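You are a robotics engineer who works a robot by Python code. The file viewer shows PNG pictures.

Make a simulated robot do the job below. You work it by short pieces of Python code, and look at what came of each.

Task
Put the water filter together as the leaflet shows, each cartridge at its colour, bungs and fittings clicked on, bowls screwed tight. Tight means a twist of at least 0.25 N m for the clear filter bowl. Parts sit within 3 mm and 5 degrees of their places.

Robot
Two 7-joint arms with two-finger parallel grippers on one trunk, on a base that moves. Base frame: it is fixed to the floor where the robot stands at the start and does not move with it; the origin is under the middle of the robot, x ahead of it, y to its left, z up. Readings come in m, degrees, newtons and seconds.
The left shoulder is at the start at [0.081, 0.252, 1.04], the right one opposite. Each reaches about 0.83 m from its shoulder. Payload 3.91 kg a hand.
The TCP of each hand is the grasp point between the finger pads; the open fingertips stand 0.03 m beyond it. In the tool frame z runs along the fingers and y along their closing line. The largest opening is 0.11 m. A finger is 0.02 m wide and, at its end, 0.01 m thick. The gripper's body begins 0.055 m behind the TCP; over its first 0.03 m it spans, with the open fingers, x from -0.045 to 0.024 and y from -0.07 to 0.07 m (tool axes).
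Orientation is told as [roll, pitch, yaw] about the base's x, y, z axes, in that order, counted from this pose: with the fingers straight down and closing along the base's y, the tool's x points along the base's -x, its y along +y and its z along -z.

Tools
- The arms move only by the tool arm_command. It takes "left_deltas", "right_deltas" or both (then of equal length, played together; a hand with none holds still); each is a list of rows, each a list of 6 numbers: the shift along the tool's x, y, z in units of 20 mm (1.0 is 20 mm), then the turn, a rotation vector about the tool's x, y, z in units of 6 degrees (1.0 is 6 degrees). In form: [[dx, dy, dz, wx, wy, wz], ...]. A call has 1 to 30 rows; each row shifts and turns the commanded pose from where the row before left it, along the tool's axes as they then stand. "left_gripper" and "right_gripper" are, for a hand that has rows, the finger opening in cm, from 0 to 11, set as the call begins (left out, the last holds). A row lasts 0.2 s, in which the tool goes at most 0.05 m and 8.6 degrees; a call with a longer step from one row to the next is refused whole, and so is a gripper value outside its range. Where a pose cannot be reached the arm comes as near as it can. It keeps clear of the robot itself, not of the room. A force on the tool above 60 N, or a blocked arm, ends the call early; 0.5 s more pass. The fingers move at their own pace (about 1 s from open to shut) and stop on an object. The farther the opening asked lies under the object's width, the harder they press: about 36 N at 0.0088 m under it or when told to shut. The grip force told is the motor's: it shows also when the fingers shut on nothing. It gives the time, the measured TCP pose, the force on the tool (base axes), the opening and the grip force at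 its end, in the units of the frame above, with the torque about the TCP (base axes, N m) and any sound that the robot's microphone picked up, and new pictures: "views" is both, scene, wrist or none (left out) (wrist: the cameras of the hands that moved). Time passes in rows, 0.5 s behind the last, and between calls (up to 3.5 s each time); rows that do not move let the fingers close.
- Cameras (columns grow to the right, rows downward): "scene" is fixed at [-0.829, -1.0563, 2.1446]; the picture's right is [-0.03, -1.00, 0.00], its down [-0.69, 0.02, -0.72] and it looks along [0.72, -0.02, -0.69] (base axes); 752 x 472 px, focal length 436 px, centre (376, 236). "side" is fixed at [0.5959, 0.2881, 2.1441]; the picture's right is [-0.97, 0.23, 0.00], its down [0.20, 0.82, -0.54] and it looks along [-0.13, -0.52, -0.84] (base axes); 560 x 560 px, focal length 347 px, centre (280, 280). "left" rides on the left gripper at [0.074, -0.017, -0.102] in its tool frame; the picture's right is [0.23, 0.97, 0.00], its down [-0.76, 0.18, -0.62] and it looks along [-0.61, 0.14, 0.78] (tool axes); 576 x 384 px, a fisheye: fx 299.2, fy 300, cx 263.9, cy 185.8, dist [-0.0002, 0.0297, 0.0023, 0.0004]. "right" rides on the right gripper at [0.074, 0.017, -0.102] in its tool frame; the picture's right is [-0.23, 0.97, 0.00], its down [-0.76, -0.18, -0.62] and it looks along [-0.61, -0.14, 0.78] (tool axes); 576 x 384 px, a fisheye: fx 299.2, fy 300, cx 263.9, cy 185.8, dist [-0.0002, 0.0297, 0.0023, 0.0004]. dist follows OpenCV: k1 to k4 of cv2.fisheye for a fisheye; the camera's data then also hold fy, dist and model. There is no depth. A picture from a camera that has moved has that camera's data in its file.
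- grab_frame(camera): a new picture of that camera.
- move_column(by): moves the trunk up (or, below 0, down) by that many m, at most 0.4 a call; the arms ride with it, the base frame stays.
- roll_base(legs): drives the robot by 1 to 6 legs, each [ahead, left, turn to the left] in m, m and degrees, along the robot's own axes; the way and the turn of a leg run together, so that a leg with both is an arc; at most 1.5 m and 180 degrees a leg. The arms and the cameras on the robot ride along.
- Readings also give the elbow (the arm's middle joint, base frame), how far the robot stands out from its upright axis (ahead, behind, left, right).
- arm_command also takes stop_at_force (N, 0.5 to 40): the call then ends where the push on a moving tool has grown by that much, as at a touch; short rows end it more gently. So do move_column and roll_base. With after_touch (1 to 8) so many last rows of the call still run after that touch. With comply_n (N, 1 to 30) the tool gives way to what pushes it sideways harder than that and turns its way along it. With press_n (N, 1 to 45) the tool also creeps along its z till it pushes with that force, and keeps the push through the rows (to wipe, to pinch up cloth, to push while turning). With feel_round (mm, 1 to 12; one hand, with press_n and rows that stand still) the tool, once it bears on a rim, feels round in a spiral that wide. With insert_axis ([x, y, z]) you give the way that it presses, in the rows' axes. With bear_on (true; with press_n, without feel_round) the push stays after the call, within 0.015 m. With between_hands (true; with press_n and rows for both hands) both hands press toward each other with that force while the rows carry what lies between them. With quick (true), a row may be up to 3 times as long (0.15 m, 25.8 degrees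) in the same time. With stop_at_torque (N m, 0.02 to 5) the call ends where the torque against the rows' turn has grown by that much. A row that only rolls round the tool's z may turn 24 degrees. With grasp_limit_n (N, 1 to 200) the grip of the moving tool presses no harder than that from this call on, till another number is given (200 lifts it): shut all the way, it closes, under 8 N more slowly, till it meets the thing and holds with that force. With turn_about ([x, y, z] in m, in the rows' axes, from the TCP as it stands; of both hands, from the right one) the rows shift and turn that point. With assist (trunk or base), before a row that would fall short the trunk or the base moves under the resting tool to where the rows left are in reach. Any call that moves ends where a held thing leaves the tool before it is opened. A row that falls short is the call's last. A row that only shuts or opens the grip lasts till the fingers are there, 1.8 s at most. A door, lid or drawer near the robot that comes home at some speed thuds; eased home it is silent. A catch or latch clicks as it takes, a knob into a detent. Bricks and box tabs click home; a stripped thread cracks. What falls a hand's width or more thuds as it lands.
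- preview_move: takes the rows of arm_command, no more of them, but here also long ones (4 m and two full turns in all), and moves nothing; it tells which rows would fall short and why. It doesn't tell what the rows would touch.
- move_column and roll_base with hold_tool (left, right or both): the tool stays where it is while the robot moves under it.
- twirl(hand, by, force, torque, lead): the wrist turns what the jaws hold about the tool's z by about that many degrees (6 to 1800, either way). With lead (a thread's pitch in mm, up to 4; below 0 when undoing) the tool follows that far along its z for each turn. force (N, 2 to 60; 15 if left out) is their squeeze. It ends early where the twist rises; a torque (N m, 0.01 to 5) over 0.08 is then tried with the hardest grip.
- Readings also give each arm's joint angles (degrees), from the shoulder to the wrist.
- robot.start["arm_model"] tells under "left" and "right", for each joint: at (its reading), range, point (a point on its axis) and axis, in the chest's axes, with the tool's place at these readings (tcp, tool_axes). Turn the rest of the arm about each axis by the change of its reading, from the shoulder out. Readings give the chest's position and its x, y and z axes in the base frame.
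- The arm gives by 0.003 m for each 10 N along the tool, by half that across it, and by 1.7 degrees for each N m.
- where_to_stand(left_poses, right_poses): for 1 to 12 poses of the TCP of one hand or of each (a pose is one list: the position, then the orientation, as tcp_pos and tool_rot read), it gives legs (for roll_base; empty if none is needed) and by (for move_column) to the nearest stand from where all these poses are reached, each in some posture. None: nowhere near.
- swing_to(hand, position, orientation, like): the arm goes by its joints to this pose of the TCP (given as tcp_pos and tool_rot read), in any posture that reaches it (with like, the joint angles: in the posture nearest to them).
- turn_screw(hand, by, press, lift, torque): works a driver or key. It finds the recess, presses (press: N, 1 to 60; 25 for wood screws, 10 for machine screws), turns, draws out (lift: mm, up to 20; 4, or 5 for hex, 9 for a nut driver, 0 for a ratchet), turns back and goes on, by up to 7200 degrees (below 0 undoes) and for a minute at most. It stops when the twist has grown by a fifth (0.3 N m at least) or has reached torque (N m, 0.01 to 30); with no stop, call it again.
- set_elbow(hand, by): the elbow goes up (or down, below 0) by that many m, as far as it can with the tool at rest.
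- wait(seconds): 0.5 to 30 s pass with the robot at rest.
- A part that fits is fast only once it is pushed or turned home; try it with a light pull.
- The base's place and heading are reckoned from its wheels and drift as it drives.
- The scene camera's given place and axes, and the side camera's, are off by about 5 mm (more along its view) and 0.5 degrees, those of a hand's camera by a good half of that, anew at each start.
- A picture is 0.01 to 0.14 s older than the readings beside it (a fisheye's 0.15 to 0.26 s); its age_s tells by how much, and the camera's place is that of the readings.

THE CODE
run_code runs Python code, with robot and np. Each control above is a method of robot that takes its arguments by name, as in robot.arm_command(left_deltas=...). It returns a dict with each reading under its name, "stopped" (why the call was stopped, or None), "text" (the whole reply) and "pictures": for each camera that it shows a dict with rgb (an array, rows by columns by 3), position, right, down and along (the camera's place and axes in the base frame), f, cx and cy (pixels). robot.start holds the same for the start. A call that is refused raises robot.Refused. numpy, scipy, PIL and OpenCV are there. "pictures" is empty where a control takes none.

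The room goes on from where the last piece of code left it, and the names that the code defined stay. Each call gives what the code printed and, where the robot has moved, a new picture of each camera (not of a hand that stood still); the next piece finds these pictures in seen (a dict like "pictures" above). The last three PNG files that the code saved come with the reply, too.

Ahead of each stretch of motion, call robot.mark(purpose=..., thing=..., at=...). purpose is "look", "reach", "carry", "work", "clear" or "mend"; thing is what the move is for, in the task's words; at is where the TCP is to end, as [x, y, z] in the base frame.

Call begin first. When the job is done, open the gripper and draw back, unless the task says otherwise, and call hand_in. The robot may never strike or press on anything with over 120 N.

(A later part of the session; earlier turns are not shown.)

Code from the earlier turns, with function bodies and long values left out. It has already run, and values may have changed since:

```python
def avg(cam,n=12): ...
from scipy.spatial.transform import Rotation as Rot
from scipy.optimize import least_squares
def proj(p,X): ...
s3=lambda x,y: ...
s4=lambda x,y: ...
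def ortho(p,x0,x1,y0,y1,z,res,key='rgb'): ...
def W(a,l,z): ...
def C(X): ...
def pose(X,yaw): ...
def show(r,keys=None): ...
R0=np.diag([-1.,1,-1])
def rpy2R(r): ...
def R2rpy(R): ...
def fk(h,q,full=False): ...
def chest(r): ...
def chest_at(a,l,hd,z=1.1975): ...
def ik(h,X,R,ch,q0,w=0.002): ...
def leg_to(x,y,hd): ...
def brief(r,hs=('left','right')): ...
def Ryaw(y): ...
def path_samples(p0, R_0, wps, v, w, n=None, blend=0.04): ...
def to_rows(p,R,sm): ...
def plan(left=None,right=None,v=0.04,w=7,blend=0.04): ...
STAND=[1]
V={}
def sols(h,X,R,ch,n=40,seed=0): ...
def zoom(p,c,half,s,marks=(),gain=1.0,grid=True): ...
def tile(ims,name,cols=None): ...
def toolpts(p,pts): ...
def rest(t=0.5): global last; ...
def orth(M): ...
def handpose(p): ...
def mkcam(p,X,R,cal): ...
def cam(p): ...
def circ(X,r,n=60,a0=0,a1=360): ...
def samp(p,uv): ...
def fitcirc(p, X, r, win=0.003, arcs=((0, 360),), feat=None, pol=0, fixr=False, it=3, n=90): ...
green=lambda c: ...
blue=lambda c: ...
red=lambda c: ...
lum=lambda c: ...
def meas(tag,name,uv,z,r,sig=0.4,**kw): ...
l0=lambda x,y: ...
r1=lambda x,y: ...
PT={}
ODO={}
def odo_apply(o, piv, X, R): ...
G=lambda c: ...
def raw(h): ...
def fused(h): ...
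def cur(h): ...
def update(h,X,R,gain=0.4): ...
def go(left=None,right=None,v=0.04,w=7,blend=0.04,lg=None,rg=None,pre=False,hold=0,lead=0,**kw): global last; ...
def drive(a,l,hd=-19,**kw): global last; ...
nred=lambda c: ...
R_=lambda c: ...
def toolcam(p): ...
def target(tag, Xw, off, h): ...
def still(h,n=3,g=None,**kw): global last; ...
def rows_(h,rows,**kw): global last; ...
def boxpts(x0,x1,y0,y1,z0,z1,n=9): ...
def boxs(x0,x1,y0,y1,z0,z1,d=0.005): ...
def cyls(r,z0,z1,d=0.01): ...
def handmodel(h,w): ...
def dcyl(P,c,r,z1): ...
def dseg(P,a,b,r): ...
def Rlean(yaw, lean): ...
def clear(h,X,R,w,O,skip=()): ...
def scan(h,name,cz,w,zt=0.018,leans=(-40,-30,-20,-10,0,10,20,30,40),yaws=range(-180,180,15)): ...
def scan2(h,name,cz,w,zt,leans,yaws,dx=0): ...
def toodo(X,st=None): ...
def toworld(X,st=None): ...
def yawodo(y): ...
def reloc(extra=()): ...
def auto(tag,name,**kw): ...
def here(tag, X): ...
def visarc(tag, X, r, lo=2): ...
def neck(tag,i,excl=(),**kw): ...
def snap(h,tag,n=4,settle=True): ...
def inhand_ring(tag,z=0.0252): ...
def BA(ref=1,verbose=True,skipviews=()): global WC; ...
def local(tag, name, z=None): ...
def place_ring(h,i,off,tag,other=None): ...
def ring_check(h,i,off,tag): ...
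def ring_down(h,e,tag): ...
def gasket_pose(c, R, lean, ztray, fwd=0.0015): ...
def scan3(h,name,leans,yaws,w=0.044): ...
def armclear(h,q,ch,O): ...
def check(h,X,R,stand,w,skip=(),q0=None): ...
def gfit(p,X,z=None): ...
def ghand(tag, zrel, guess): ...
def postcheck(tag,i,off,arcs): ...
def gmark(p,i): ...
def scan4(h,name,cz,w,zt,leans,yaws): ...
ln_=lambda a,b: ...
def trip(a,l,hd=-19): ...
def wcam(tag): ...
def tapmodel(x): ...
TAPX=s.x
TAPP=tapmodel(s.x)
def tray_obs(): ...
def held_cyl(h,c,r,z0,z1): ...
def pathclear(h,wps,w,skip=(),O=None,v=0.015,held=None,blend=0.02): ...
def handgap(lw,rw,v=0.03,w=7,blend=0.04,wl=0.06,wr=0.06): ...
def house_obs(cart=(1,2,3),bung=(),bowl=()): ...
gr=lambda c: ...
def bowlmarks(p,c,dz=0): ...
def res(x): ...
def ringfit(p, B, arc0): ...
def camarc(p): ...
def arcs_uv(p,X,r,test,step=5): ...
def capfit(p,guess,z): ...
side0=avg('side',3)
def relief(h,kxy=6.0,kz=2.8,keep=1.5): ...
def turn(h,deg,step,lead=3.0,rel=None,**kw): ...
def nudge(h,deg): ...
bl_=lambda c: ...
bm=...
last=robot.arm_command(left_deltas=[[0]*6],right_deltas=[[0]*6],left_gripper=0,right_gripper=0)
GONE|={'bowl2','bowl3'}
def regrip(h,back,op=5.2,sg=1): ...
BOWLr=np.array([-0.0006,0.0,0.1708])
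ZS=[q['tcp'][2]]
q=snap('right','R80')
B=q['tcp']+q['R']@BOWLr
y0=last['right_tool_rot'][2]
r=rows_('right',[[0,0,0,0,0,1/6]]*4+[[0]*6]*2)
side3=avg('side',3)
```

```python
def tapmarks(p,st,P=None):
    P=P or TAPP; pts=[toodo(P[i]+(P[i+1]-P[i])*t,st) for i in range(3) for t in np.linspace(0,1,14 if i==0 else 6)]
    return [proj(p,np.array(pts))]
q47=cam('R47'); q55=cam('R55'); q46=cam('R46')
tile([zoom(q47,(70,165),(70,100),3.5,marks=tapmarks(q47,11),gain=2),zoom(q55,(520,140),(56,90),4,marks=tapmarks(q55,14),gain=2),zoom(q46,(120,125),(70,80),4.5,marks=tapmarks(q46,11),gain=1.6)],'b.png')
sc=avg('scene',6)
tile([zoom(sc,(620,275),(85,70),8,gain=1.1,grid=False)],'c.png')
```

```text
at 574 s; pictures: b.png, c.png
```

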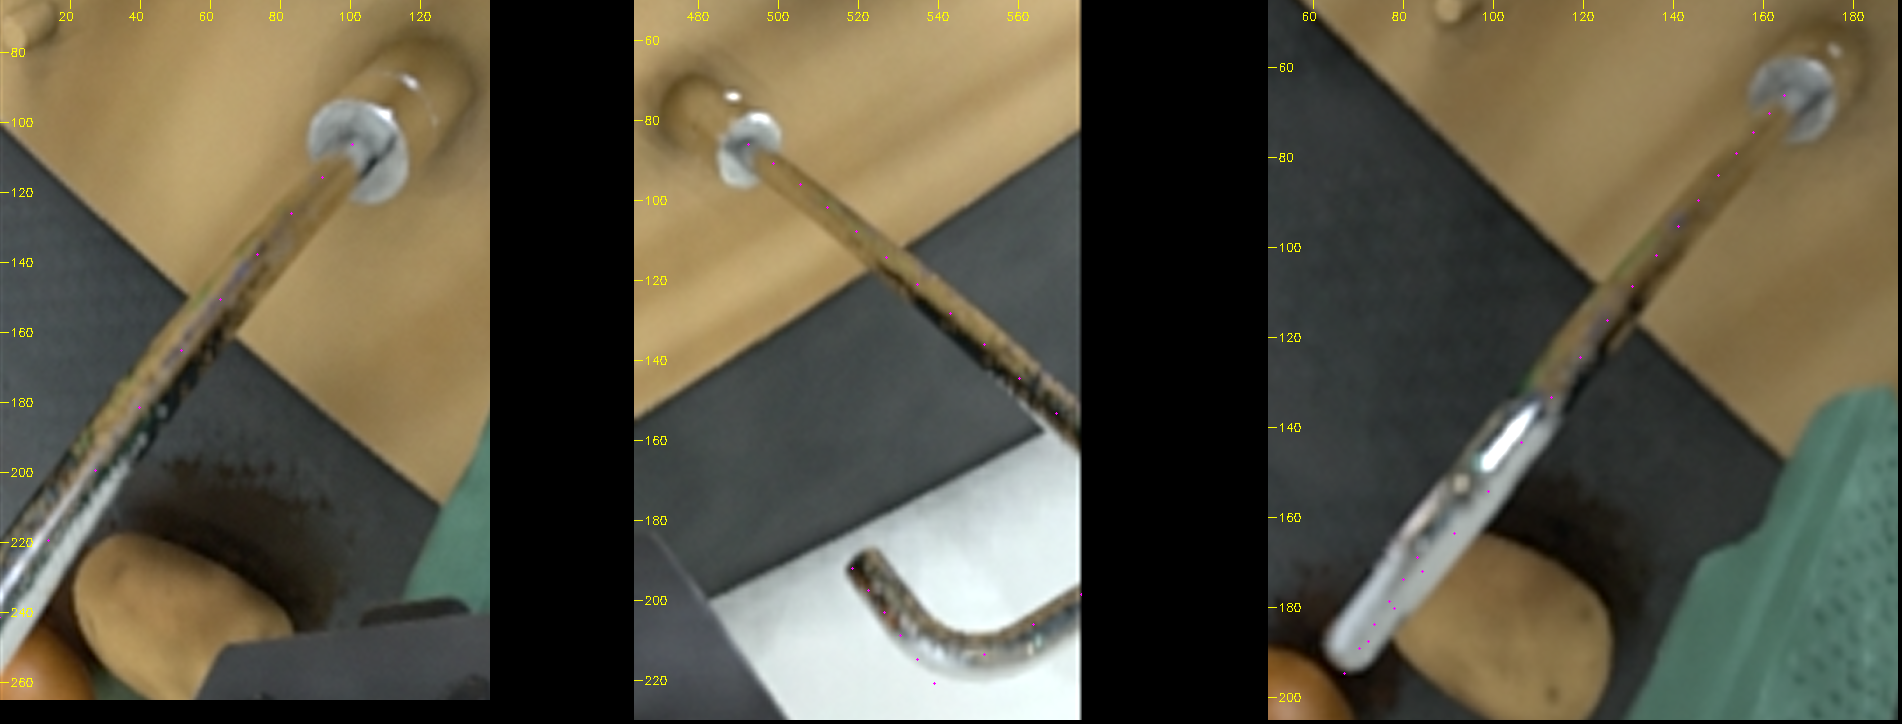

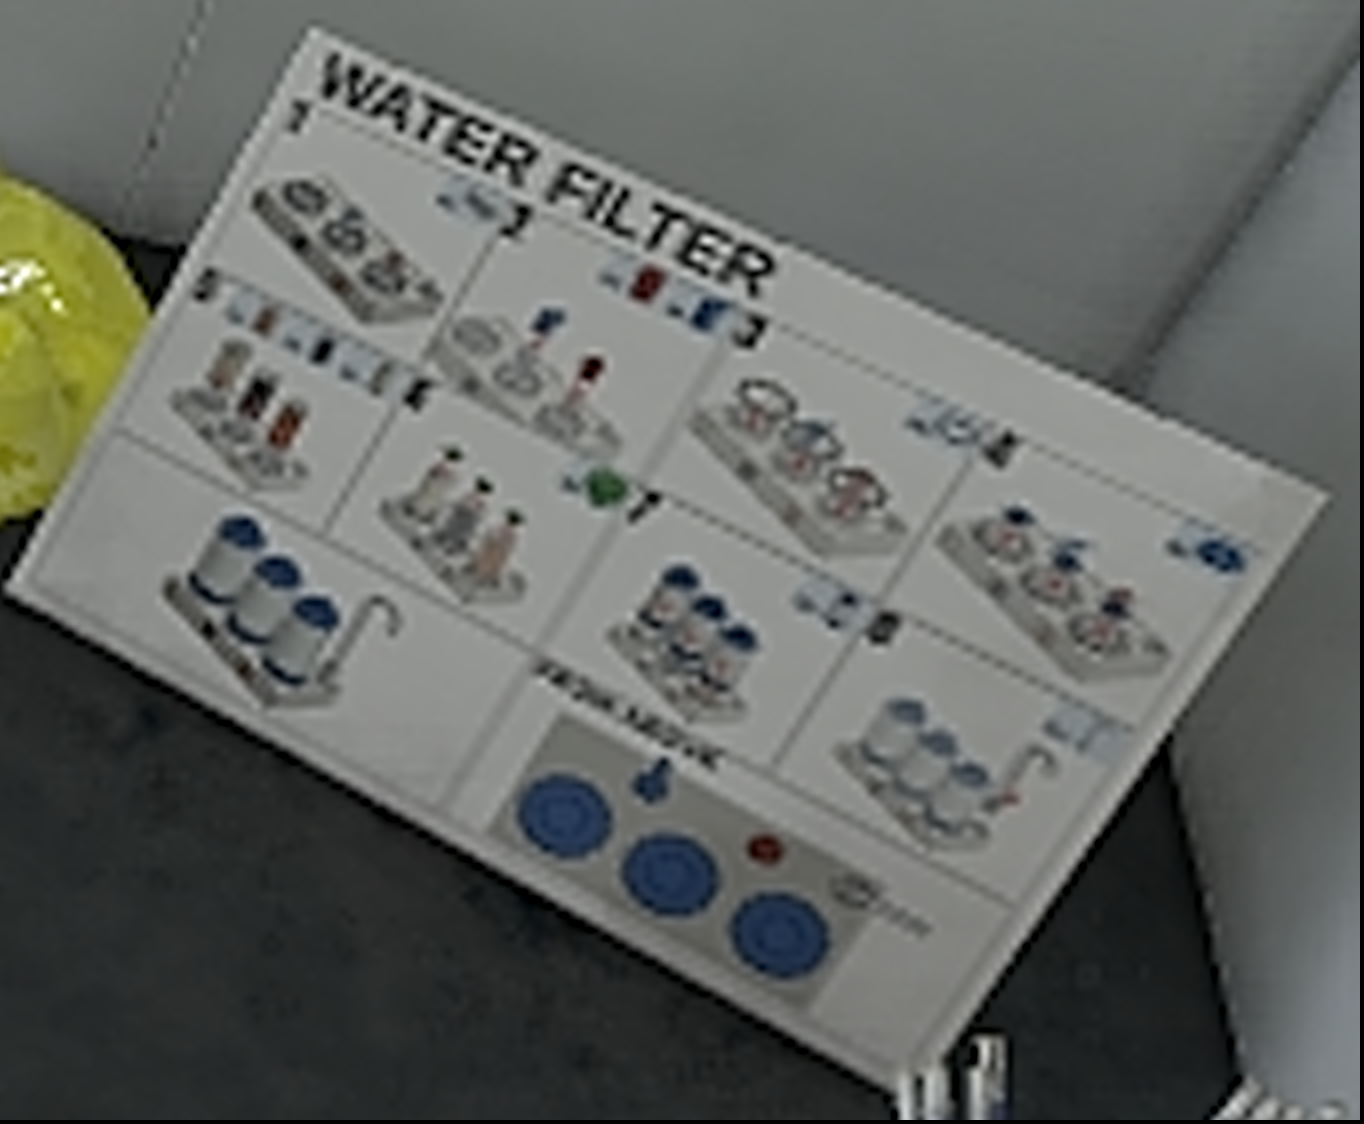

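```python
X,R=cur('right')
b0=C(toworld(np.r_[last['robot x, y, heading'][:2],0])); st=np.array([0.27,-0.425,0]); sh=b0-st
RT=Ryaw(yawodo(-99))
rw=[(X+[0,0,0.065],R),(toodo(W(*(C(TAPP[1])*[1,1,0]+sh+[0,-0.004,1.135]))),RT)]
print(pathclear('right',rw,0.052,O=house_obs(bowl=(1,2)),blend=0.025))
r=go(right=rw,v=0.038,w=8,blend=0.025,pre=True)
if 'every row' in r['text']:
    robot.mark(purpose='clear',thing='clear filter bowl',at=[float(x) for x in rw[-1][0]])
    r=go(right=rw,v=0.038,w=8,blend=0.025,rg=5.2,lead=3)
    robot.mark(purpose='reach',thing='tap',at=[float(x) for x in toodo(TAPP[1]-[0,0,0.01])])
    trip(0.27,-0.425)
    q=snap('right','R81')
    tile([zoom(q,(262,130),(130,130),3.6,marks=tapmarks(q,STAND[0])+[proj(q,circ(toodo(PT['h%d'%i]),0.012,16)) for i in(1,2,3)],gain=1.4)],'b.png')
```

```text
((0.025, 'w2'), None)
17 rows: every row is in reach
t 578.9 stopped: None base [0.2826, 0.0173, -15.9] chest z 1.2031
  right C [ 0.8452 -0.1806  1.1347] rot [-0.2, -0.2, -97.0] F [0.3, -0.9, 0.6] T [-0.02, 0.0, 0.02] w 0.0525 gf 0.0 q [120.9, 43.4, -84.6, 76.1, -85.4, 104.6, -65.2]
  * right joints allow a turn about the tool's z of [240.0, -100.0]
  * stops so far 2
  err right [-5.5 -3.7  0.6] mm [-0.17  0.27 -0.54]
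leg [-0.001 -0.548 -0.595]
t 584.0 stopped: None base [0.1399, -0.4989, -16.2] chest z 1.202
  left C [ 0.7135 -0.0606  1.1351] rot [0.1, -0.1, -18.0] F [0.3, 0.7, -0.1] T [0.03, -0.01, -0.05] w 0.056 gf 0.0 q [118.5, 63.5, -77.8, 109.3, -79.7, 107.2, -134.2]
  right C [ 0.8775 -0.7138  1.1354] rot [-0.1, -0.3, -97.5] F [-1.0, -0.1, -0.4] T [0.03, 0.03, 0.0] w 0.0525 gf 0.0 q [120.9, 43.4, -84.6, 76.2, -85.5, 104.5, -65.0]
  * stops so far 2
predicted ODO [-0.0111  0.0183 -0.0437]
at 585 s; pictures: scene, right, left, side, b.png
```

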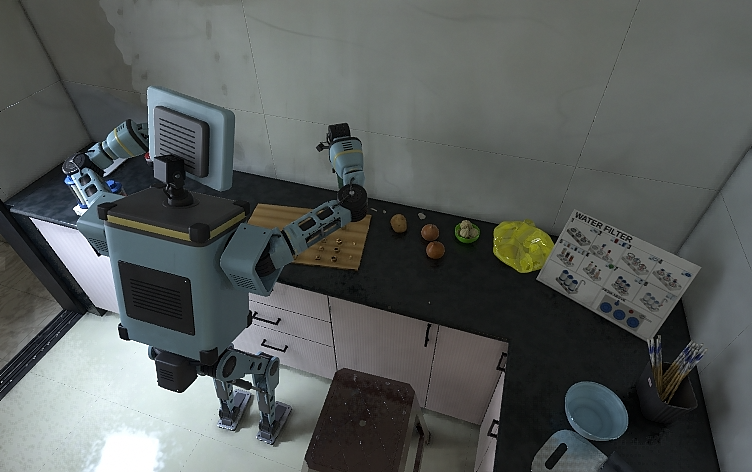

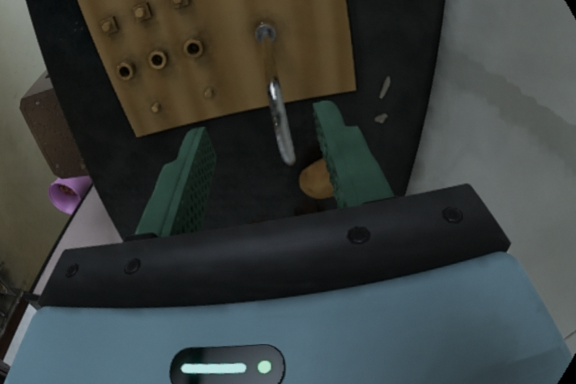

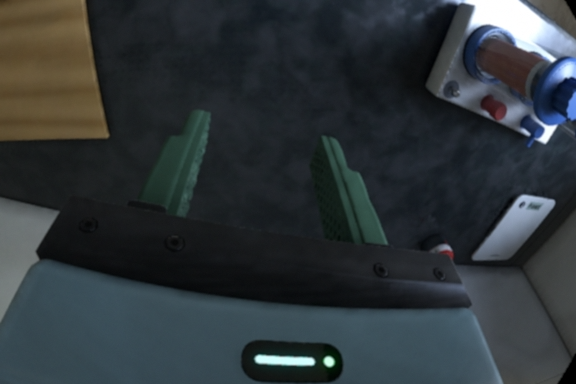

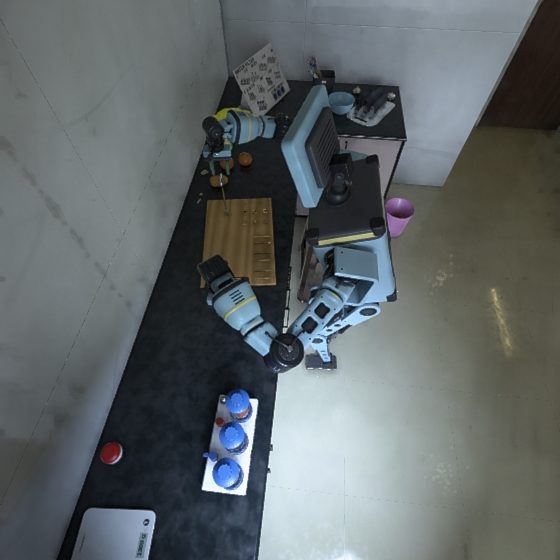

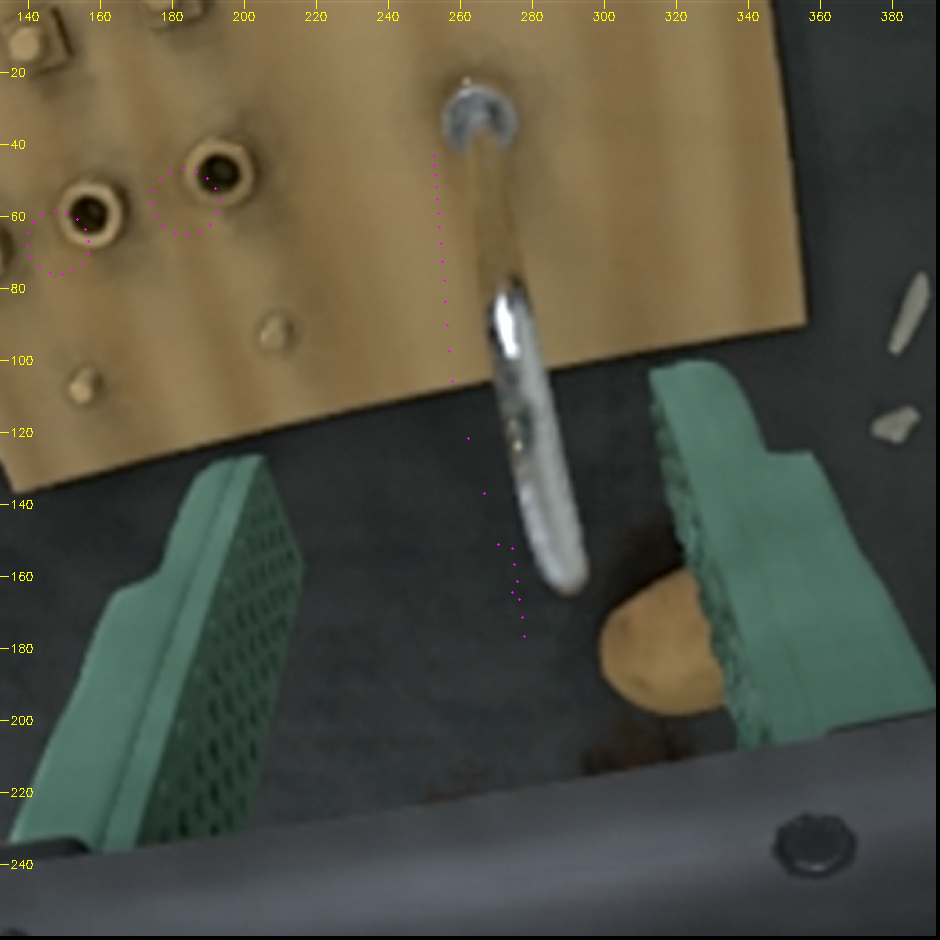

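```python
reloc([('R81','h3',193,47.7),('R81','h2',157.5,59.3),('R81','h1',125.5,70.5),('R81','tap',265.5,33)])
q=cam('R81')
print(C(toworld(np.r_[last['robot x, y, heading'][:2],0])))
tile([zoom(q,(272,95),(45,85),6,marks=tapmarks(q,STAND[0]),gain=1.4)],'b.png')
```

```text
ODO 20 [-0.0258  0.0164 -0.0491] res [('R81', 'h3', [0.9, -0.3]), ('R81', 'h2', [-0.2, -0.2]), ('R81', 'h1', [-0.5, -0.0]), ('R81', 'tap', [-0.2, 0.5])]
[ 0.265  -0.4188  0.    ]
at 585 s; pictures: b.png
```

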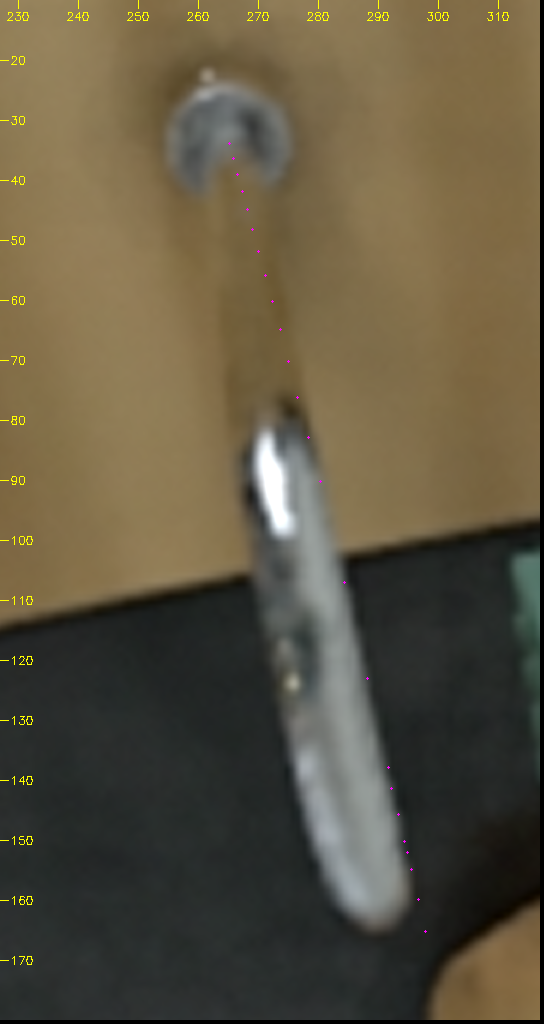

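```python
TOBS={'R81':dict(col=(265.5,33),v=[(268,50),(270.3,70)],h=[(274,90),(277,107),(280,123),(283.3,138),(286.5,152)]),
'R46':dict(col=(166.7,67),v=[(137.1,103.2),(117.1,127.7)],h=[(101.6,146.1),(83.8,169.4),(69.3,187.2)]),
'R47':dict(col=(102.6,108.1),v=[(61.4,156.4),(28.6,197.9),(5.7,230)],h=[]),
'R55':dict(col=(493,87.5),v=[(530.5,117),(570.5,152.5)],h=[(531.8,205.5),(549.3,213.8),(570.5,204.3)],tip=(521,190.5))}
def tapcurve(H,D,rb,drop):
    # in the tap's frame: z up from the collar's top, x along the spout
    a=np.linspace(0,np.pi/2,30)
    v=np.c_[np.zeros(200),np.zeros(200),np.linspace(0,H-rb,200)]
    h=np.vstack([np.c_[rb-rb*np.cos(a),0*a,H-rb+rb*np.sin(a)],np.c_[np.linspace(rb,D-rb,40),np.zeros(40),np.full(40,H)],np.c_[D-rb+rb*np.sin(a),0*a,H-rb+rb*np.cos(a)],np.c_[np.full(30,D),np.zeros(30),np.linspace(H-rb,H-drop,30)]])
    return v,h
def tapR(x): return Rot.from_rotvec([x[3],x[4],0]).as_matrix()@Rot.from_euler('z',x[5]).as_matrix()
def segd(c,u):
    a=c[:-1]; b=c[1:]; d=b-a; t=np.clip(((u-a)*d).sum(1)/((d*d).sum(1)+1e-12),0,1); e=u-(a+t[:,None]*d); k=np.argmin((e*e).sum(1))
    return np.linalg.norm(e[k])*np.sign(np.cross(np.r_[d[k],0],np.r_[e[k],0])[2]+1e-12)
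def tres(x,show=False):
    o=[]; Rt=tapR(x); v,h=tapcurve(*x[6:10])
    for i,(t,ob) in enumerate(TOBS.items()):
        pp=cam(t); st=V[t]['stand']; dx=x[10+3*i:13+3*i]
        T=lambda P:np.array([toodo(x[:3]+Rt@a,st) for a in np.atleast_2d(P)])+dx
        o+=list(proj(pp,T([0,0,0]))[0]-ob['col'])
        cv=proj(pp,T(v[::20].tolist()+[v[-1].tolist()])); ch=proj(pp,T(np.vstack([v[-20:-19],h[::3]])))
        o+=[segd(cv,np.array(u)) for u in ob['v']]+[segd(ch,np.array(u)) for u in ob['h']]
        if 'tip' in ob: o+=list(proj(pp,T(h[-1]))[0]-ob['tip'])
        o+=list(dx/[0.0015,0.0015,0.0008])
        if t=='R81':
            far=proj(pp,T(h)); o.append((far[:,1].max()+0.0055*300/0.205-165.2))
    return np.r_[o,(x[8]-0.018)/0.004]
x0=np.r_[PT['tap'],0.04,0.04,np.radians(-99),0.167,0.061,0.018,0.033,np.zeros(12)]
s=least_squares(tres,x0,x_scale=np.r_[[0.001]*3,[0.01]*3,[0.001]*16]); xt=s.x
cov=np.linalg.inv(s.jac.T@s.jac)*0.6**2; sd=np.sqrt(np.diag(cov))
print('collar',C(xt[:3]),'axis',C(tapR(xt)[:,2]).round(4),'yaw',np.degrees(xt[5]).round(1),'H D rb drop',xt[6:10].round(4),'rms',np.sqrt((s.fun**2).mean()).round(2))
print('sd tilt/yaw deg',np.degrees(sd[3:6]).round(2),'H D',sd[6:8].round(4),'offsets',(xt[10:]*1000).round(1))
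```

```text
collar [ 0.5358 -0.7915  0.4557] axis [0.4839 0.1003 0.8694] yaw -105.6 H D rb drop [ 0.6757  0.0513 -0.0154  0.3411] rms 62.6
sd tilt/yaw deg [0.14 0.09 0.65] H D [0.0032 0.0005] offsets [-7.9 -2.3  0.1 -6.9  2.9 -1.2 11.4  3.  -0.6  3.4 -3.5  1.7]
at 585 s; pictures: none, as the robot has not moved
```

```python
print(tres(x0).round(1)); print(PT['tap'])
```

```text
[ -0.2 232.3   2.1   5.6   7.4   8.6   9.4  -9.4  -9.4   0.    0.    0.   -4.9  -1.8  97.9  -0.9   1.2   3.4  -0.4  -4.9   0.    0.    0.   -1.6  -7.1  -1.6
   0.6   2.2   0.    0.    0.   -0.2 405.3   0.8   0.6  -0.4  -1.8  -1.7   0.1 330.6   0.    0.    0.    0. ]
[ 0.5551 -0.9579  0.8922]
at 585 s; pictures: none, as the robot has not moved
```

```python
def tres(x):
    o=[]; Rt=tapR(x); v,h=tapcurve(*x[6:10])
    for i,(t,ob) in enumerate(TOBS.items()):
        pp=CAMS[t]; st=V[t]['stand']; dx=x[10+3*i:13+3*i]
        T=lambda P:np.array([toodo(x[:3]+Rt@a,st) for a in np.atleast_2d(P)])+dx
        o+=list(np.ravel(proj(pp,T([0,0,0])))-ob['col'])
        cv=proj(pp,T(v[::20].tolist()+[v[-1].tolist()])); ch=proj(pp,T(np.vstack([v[-20:-19],h[::3]])))
        o+=[segd(cv,np.array(u)) for u in ob['v']]+[segd(ch,np.array(u)) for u in ob['h']]
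        if 'tip' in ob: o+=list(np.ravel(proj(pp,T(h[-1])))-ob['tip'])
        o+=list(dx/[0.0015,0.0015,0.0008])
        if t=='R81':
            far=proj(pp,T(h)); o.append((far[:,1].max()+7.3-165.2))
    return np.r_[o,(x[8]-0.018)/0.004]
CAMS={t:cam(t) for t in TOBS}
s=least_squares(tres,x0,x_scale=np.r_[[0.001]*3,[0.01]*3,[0.001]*16]); xt=s.x
cov=np.linalg.inv(s.jac.T@s.jac)*0.6**2; sd=np.sqrt(np.diag(cov))
print('collar',C(xt[:3]),'axis',C(tapR(xt)[:,2]).round(4),'yaw',np.degrees(xt[5]).round(1),'H D rb drop',xt[6:10].round(4),'rms',np.sqrt((s.fun**2).mean()).round(2))
print('sd tilt/yaw deg',np.degrees(sd[3:6]).round(2),'H D',sd[6:8].round(4),'offsets',(xt[10:]*1000).round(1)); print(s.fun.round(1))
v_,h_=tapcurve(*xt[6:10]); Rt=tapR(xt)
def tapP(st,dx=0): return np.array([toodo(xt[:3]+Rt@a,st) for a in np.vstack([v_[::14],h_[::6]])])+dx
tile([zoom(q,(272,95),(45,85),5,marks=[proj(q,tapP(20,xt[10:13]))],gain=1.4),zoom(q55,(520,140),(56,90),4,marks=[proj(q55,tapP(14,xt[19:22]))],gain=2),zoom(q46,(120,125),(70,80),4.5,marks=[proj(q46,tapP(11,xt[13:16]))],gain=1.6)],'b.png')
```

```text
collar [ 0.8385 -0.7246  0.8923] axis [ 0.0225 -0.0422  0.9989] yaw -100.9 H D rb drop [0.1709 0.0605 0.0171 0.0343] rms 0.38
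sd tilt/yaw deg [0.37 0.16 0.44] H D [0.001  0.0008] offsets [-1.7  0.6 -0.1  1.2  0.1  0.   0.4 -0.4  0.1  0.1 -0.4 -0. ]
[-0.3  0.  -0.3  0.2 -0.4  0.   0.5  0.4  0.2 -1.1  0.4 -0.1  0.2  0.3  0.6 -0.7 -0.4  0.8 -0.1 -0.6  0.8  0.1  0.   0.5  0.3 -0.5 -0.1  0.   0.3 -0.2  0.1
  0.1 -0.1 -0.  -0.  -0.2 -0.3  0.3 -0.2  0.1  0.1 -0.3 -0.  -0.2]
at 585 s; pictures: b.png
```

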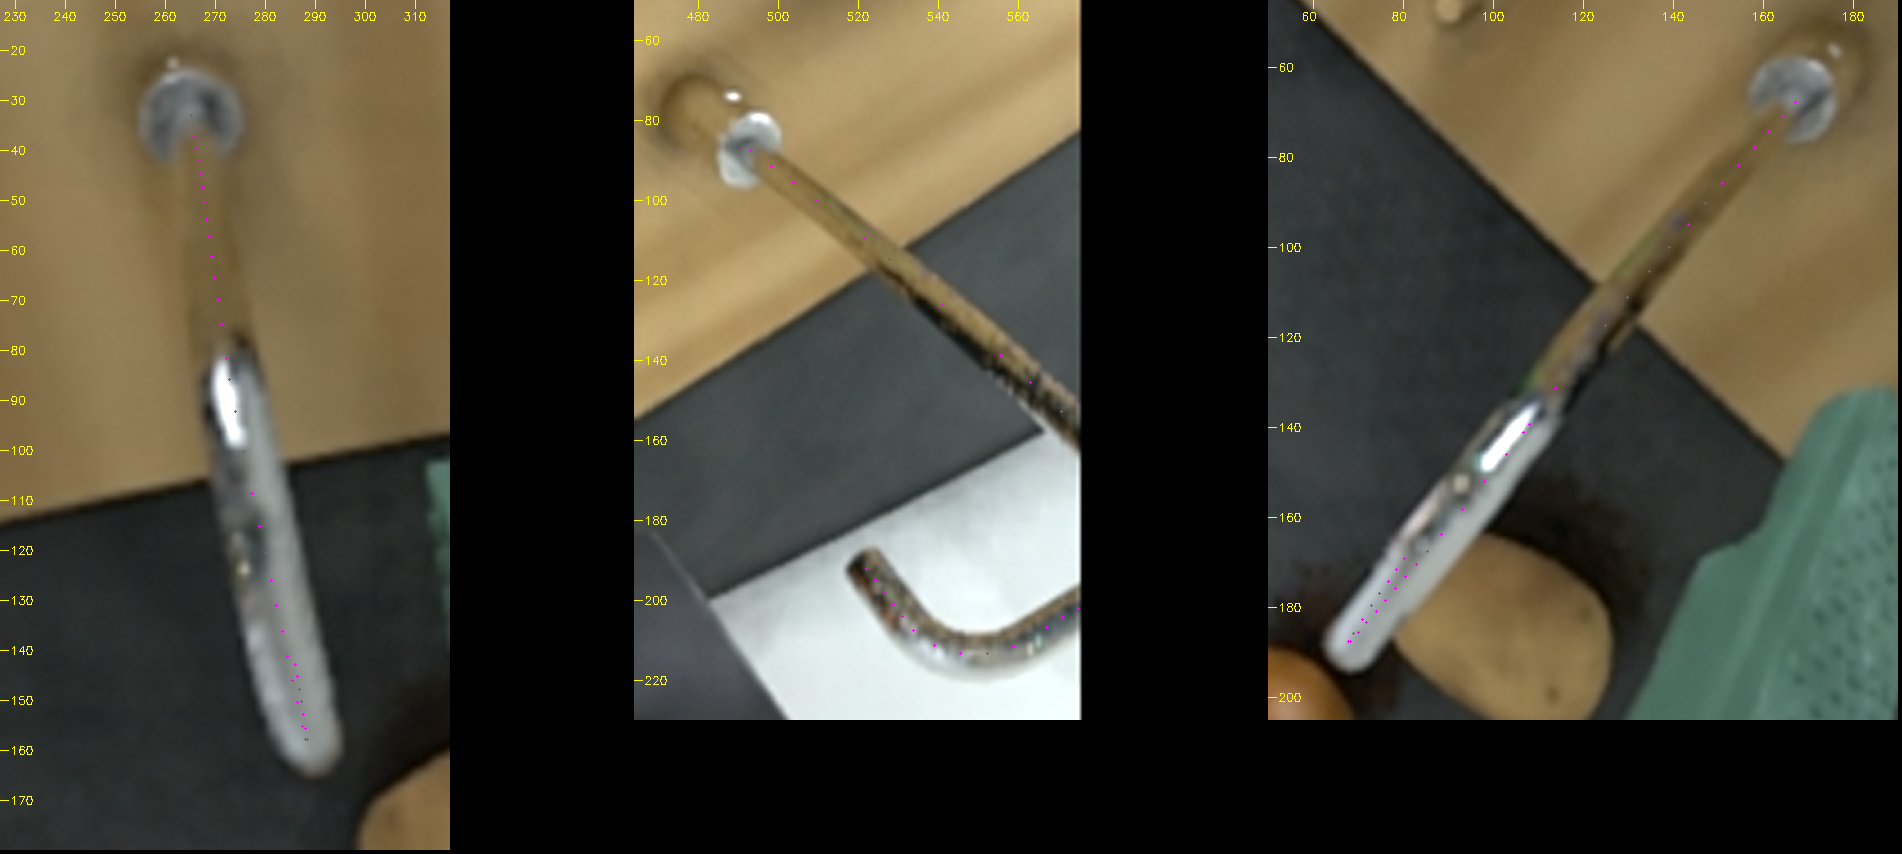

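```python
q=cam('R81'); X,R=cur('right')
Rz=Rot.from_rotvec([0,0,-ODO[20][2]]).as_matrix()
Rto=Rz@Rt; Co=toodo(xt[:3])+xt[10:13]
Co=X+R@(q['R'].T@(Co-q['tcp'])); Rto=R@q['R'].T@Rto
Rg=Rto@R0; Xg=Co+Rto@np.array([0.0035,0,xt[6]-0.012]); print(C(Xg),Rot.from_matrix(Rg@R0.T).as_euler('xyz',degrees=True))
rw=[(Xg-Rg[:,2]*0.055,Rg),(Xg,Rg)]
r=go(right=rw,v=0.014,blend=0.015,pre=True)
if 'every row' in r['text']:
    robot.mark(purpose='reach',thing='tap',at=[float(x) for x in Xg])
    r=go(right=rw,v=0.014,blend=0.015,rg=3.6)
    q=snap('right','R82')
    TP=np.vstack([v_[::14],h_[::6]])
    tile([zoom(q,(275,140),(70,130),3.8,marks=[proj(q,tapP(20,xt[10:13]))],gain=1.6),zoom(q,(275,140),(70,130),3.8,gain=1.6)],'b.png')
```

```text
[ 0.8853 -0.713   1.0508] [ -0.9389   2.5741 -98.1138]
8 rows: every row is in reach
t 587.0 stopped: None base [0.14, -0.4987, -16.2] chest z 1.2027
  right C [ 0.8857 -0.7124  1.0499] rot [-0.9, 2.7, -98.0] F [0.8, 0.1, -0.3] T [0.02, -0.01, -0.01] w 0.0358 gf 0.0 q [112.1, 44.8, -85.3, 76.9, -87.2, 95.8, -65.6]
  * right joints allow a turn about the tool's z of [240.0, -100.0]
  * stops so far 2
  err right [0.3 0.6 0.1] mm [ 0.13 -0.14  0.08]
at 588 s; pictures: scene, right, side, b.png
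```

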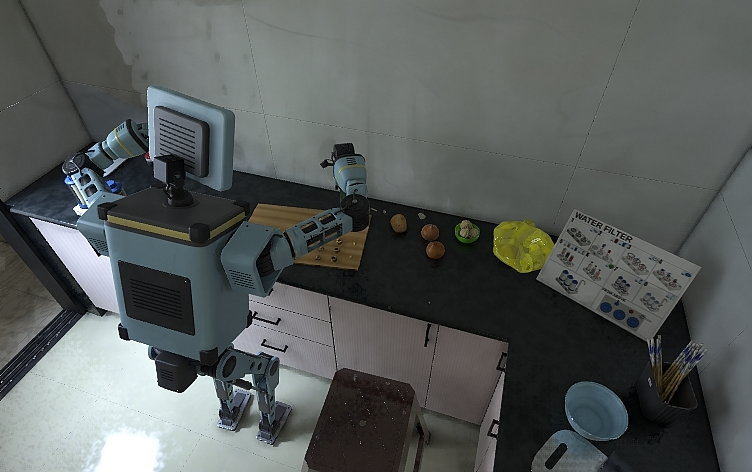

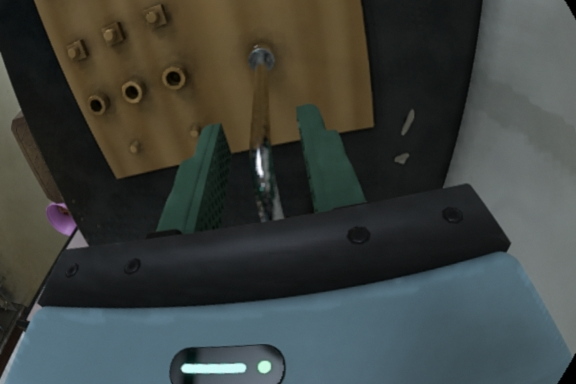

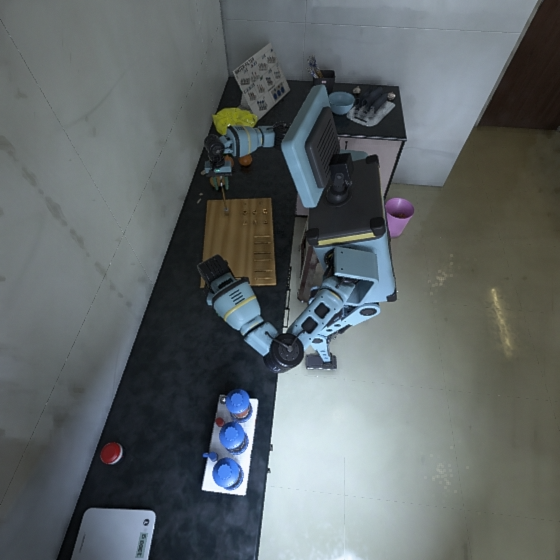

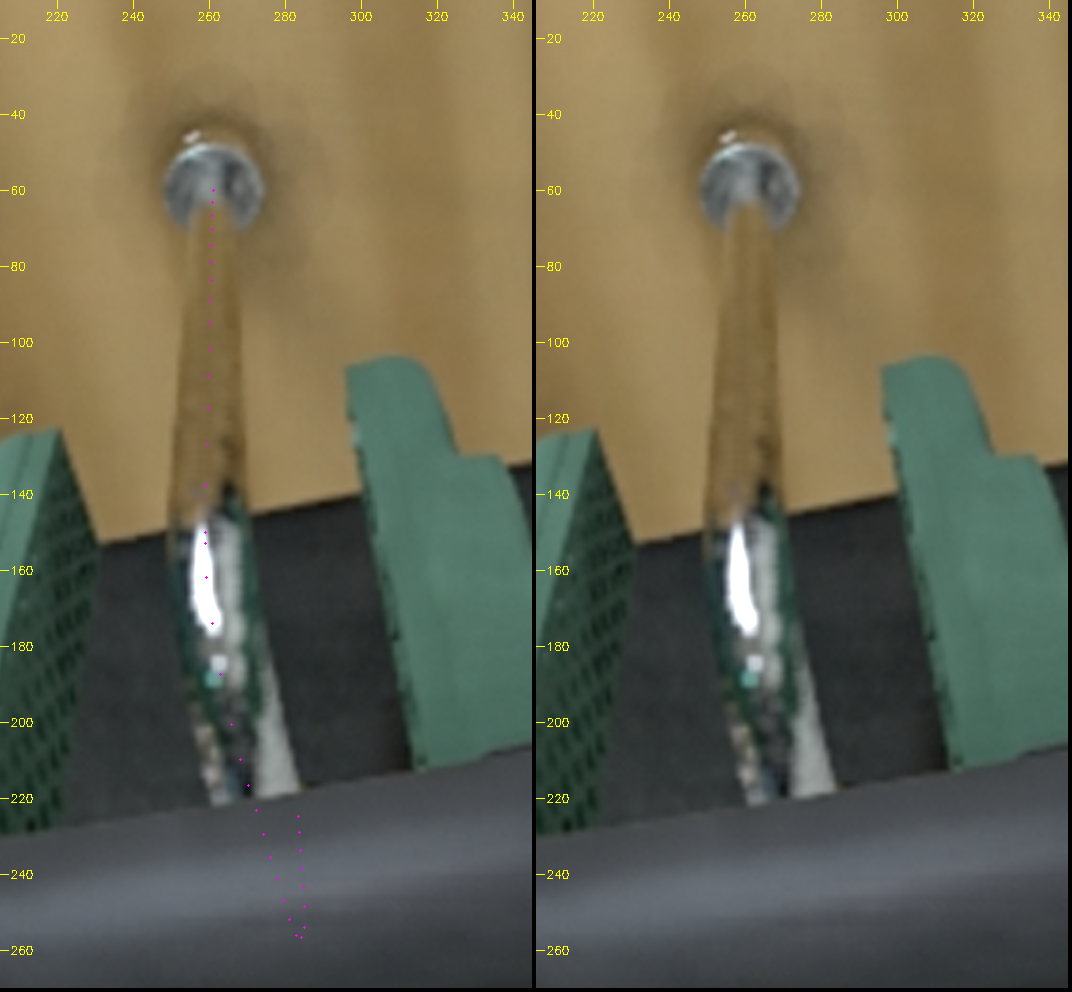

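```python
still('right',1,g=0)
q=snap('right','R83')
Cw=toodo(xt[:3])+xt[10:13]
f=fitcirc(q,Cw,0.0115,win=0.002,feat=lambda c:(c[...,2]-c[...,0]),pol=-1,arcs=arcs_uv(q,Cw,0.0115,lambda u,v:v<67)); print(f['r'],f['med'])
COL=q['R'].T@(f['X']-q['tcp']); print('collar top in tool',COL)
tile([zoom(q,(275,140),(70,130),3.8,marks=[f['pts']],gain=1.6)],'b.png')
```

```text
t 588.3 stopped: None base [0.14, -0.4987, -16.2] chest z 1.2027
  right C [ 0.8857 -0.712   1.0502] rot [-0.9, 2.8, -98.0] F [-0.8, 0.6, 0.7] T [0.03, 0.01, -0.02] w 0.0088 gf 35.4 q [112.1, 44.8, -85.3, 76.9, -87.2, 95.9, -65.6]
  * left_mean force [-0.02, -0.12, -0.26]
  * right_mean force [-0.02, -0.07, -0.08]
  * right joints allow a turn about the tool's z of [240.0, -100.0]
  * stops so far 2
0.011487526837872325 0.1737236636102585
collar top in tool [ 0.002  -0.0006  0.1593]
at 589 s; pictures: scene, right, side, b.png
```

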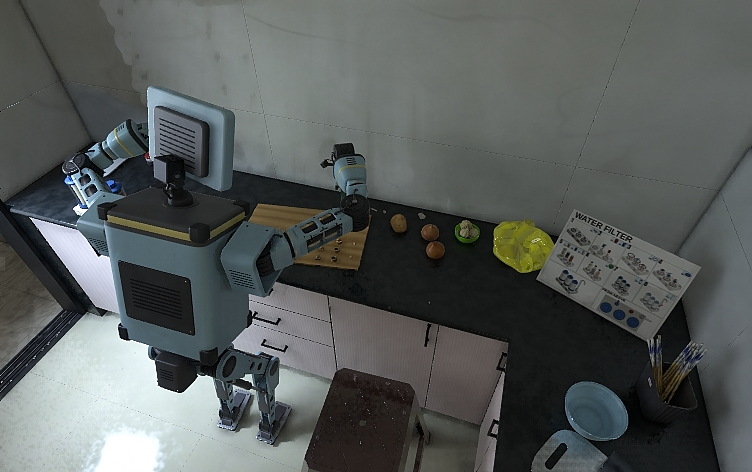

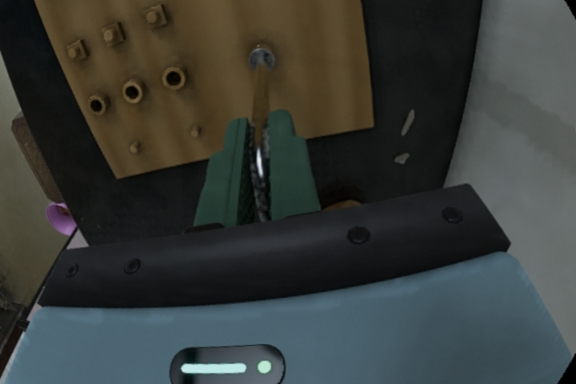

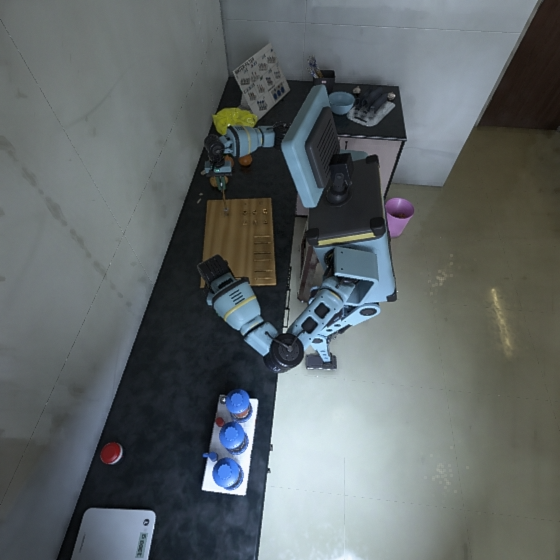

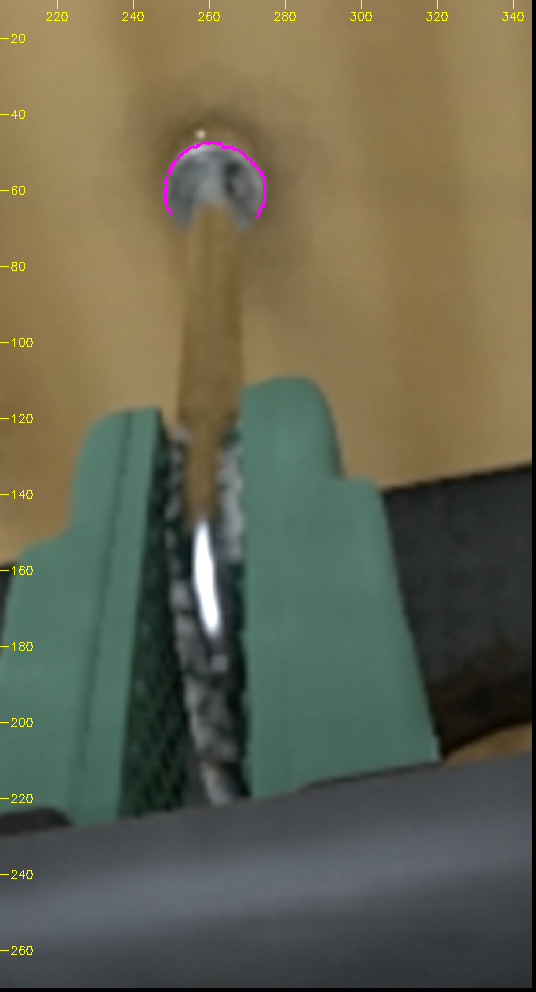

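```python
GONE.add('tap')
X,R=cur('right')
b0=C(toworld(np.r_[last['robot x, y, heading'][:2],0])); st=np.array([0.27,0.10,0]); sh=b0-st
RT=Ryaw(yawodo(-109.7))
rw=[(X-R[:,2]*0.045,R),(toodo(W(*(sh+[0.70,0.15,1.135]))),RT)]
r=go(right=rw,v=0.03,blend=0.015,pre=True)
if 'every row' in r['text']:
    robot.mark(purpose='carry',thing='tap',at=[float(x) for x in toodo(np.r_[PT['sgrey'][:2],1.085])])
    r=go(right=rw,v=0.03,blend=0.015)
    if not r['stopped'] and r['right_grip_width']>0.007:
        trip(0.27,0.10)
        q=snap('right','R84'); p=snap('left','L75')
        tile([zoom(q,(262,70),(110,70),5,marks=[proj(q,circ(toodo(PT['sgrey']),0.0132,20)),proj(q,circ(q['tcp']+q['R']@COL,0.0115,20))],gain=1.2)],'b.png')
```

```text
17 rows: every row is in reach
t 592.6 stopped: None base [0.14, -0.4987, -16.2] chest z 1.2056
  right C [ 0.722  -0.3535  1.1354] rot [-0.2, 0.2, -107.1] F [-0.9, 0.3, 0.0] T [0.03, 0.02, 0.02] w 0.0088 gf 35.8 q [122.0, 5.2, -82.7, 87.9, -77.8, 98.5, -4.6]
  * right joints allow a turn about the tool's z of [210.0, -160.0]
  * stops so far 2
  err right [0.4 1.  0.7] mm [ 0.22  0.17 -0.22]
leg [0.005 0.519 0.015]
t 597.6 stopped: None base [0.2847, -0.012, -15.9] chest z 1.2046
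  left C [0.6895 0.4474 1.133 ] rot [0.0, -0.1, -17.9] F [0.4, 0.6, 0.2] T [0.0, 0.03, -0.02] w 0.056 gf 0.0 q [118.0, 63.6, -78.1, 109.2, -80.0, 106.8, -134.4]
  right C [0.6989 0.1535 1.1347] rot [-0.2, 0.1, -106.7] F [-0.2, 0.2, -0.6] T [-0.03, 0.03, 0.0] w 0.0088 gf 35.9 q [121.9, 5.2, -82.7, 87.9, -77.8, 98.5, -4.7]
  * stops so far 2
predicted ODO [-0.0021  0.0087 -0.0491]
at 599 s; pictures: scene, right, left, side, b.png
```

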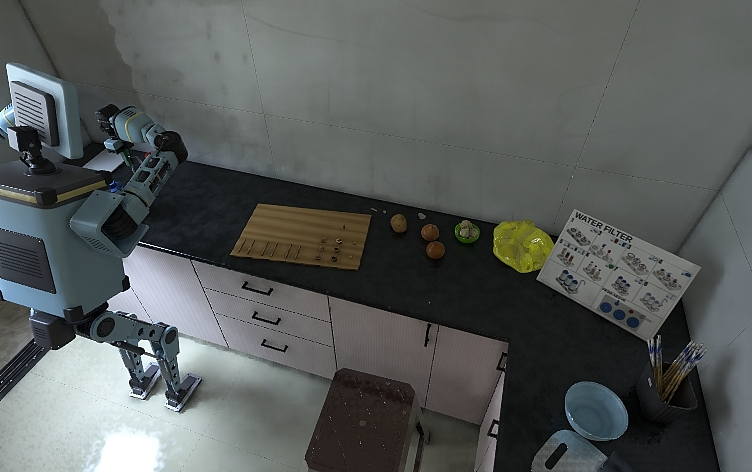

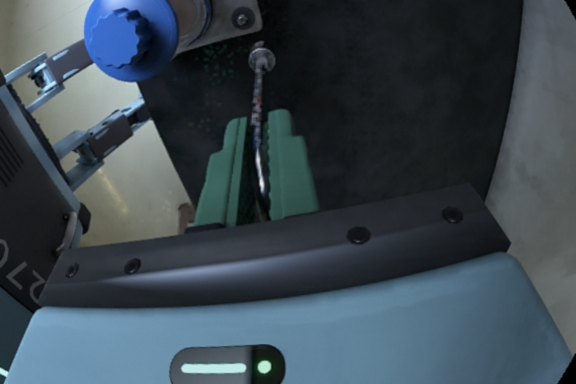

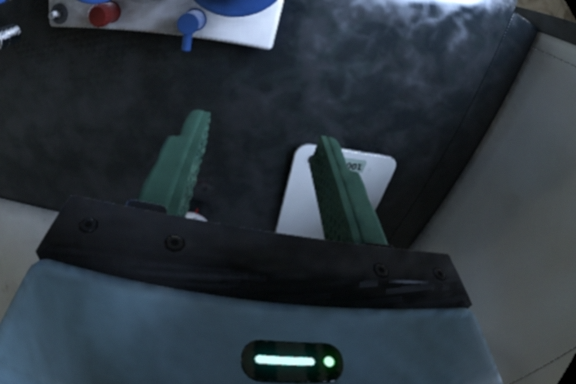

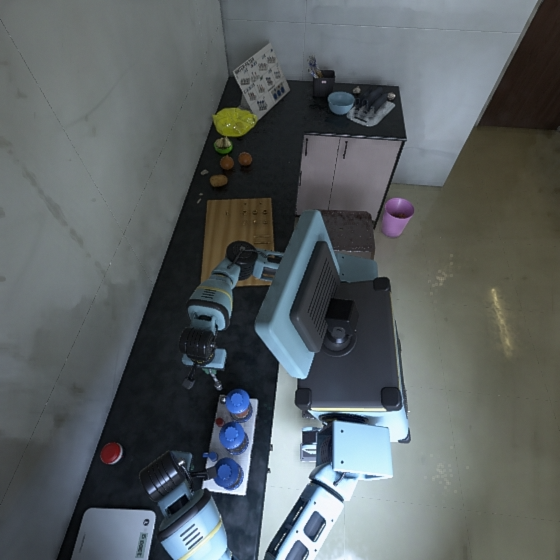

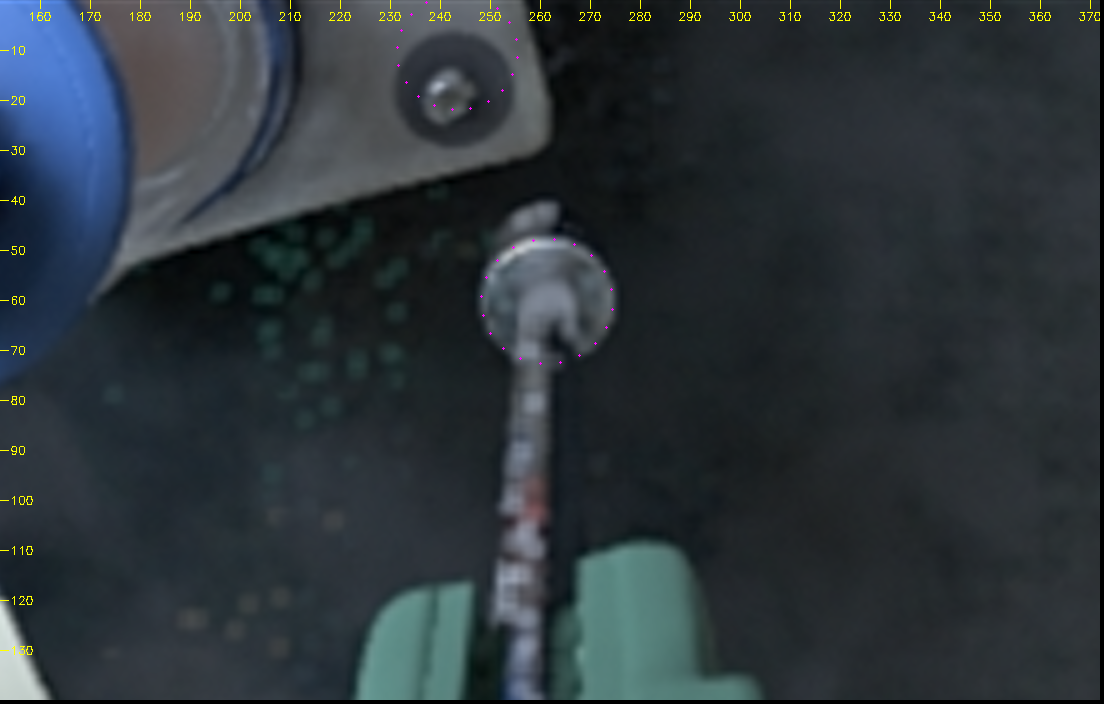

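```python
reloc([('R84','sgrey',243,17.5),('L75','eltop',187,24)])
im=auto('R84','sgrey'); q=cam('R84'); p=cam('L75')
reloc([('L75','eltop',187,24)])
print(C(toworld(np.r_[last['robot x, y, heading'][:2],0])),'housing right dir',yawodo(-109.7))
Ct=q['tcp']+q['R']@COL
f=fitcirc(q,Ct,0.0115,win=0.0015,feat=lum,pol=-1,arcs=arcs_uv(q,Ct,0.0115,lambda u,v:v<69)); print((q['R'].T@(f['X']-Ct)*1000).round(1),f['r'],f['med'])
tile([zoom(p,(45,28),(45,28),12,marks=[proj(p,circ(Ct,0.0115,30)),proj(p,circ(Ct+q['R'][:,2]*0.033,0.0115,30)),proj(p,circ(toodo(PT['sgrey']),0.0132,24))],gain=1.3),zoom(p,(190,28),(45,28),8,marks=[proj(p,circ(toodo(PT['eltop']),0.0115,24))])],'b.png')
```

```text
ODO 21 [ 0.0031  0.016  -0.0487] res [('R84', 'sgrey', [0.2, 0.8]), ('L75', 'eltop', [0.8, 0.1])]
R84 sgrey C [0.6828 0.1868 0.8916] r 0.0133 med 0.15 n 90
ODO 21 [ 0.0033  0.015  -0.0478] res [('R84', 'sgrey', [0.0, 0.0]), ('L75', 'eltop', [1.2, 0.0])]
[0.2713 0.0964 0.    ] housing right dir -106.96062421092113
[ 0.1  0.1 -0. ] 0.01171926185256122 0.13028490997102782
at 599 s; pictures: none, as the robot has not moved
```

```python
tile([zoom(p,(40,28),(40,28),12,marks=[proj(p,circ(Ct,0.0115,30)),proj(p,circ(Ct+q['R'][:,2]*0.033,0.0115,30)),proj(p,circ(toodo(PT['sgrey']),0.0132,24))],gain=1.3),zoom(p,(190,28),(35,28),8,marks=[proj(p,circ(toodo(PT['eltop']),0.0115,24))])],'b.png')
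```

```text
at 599 s; pictures: b.png
```

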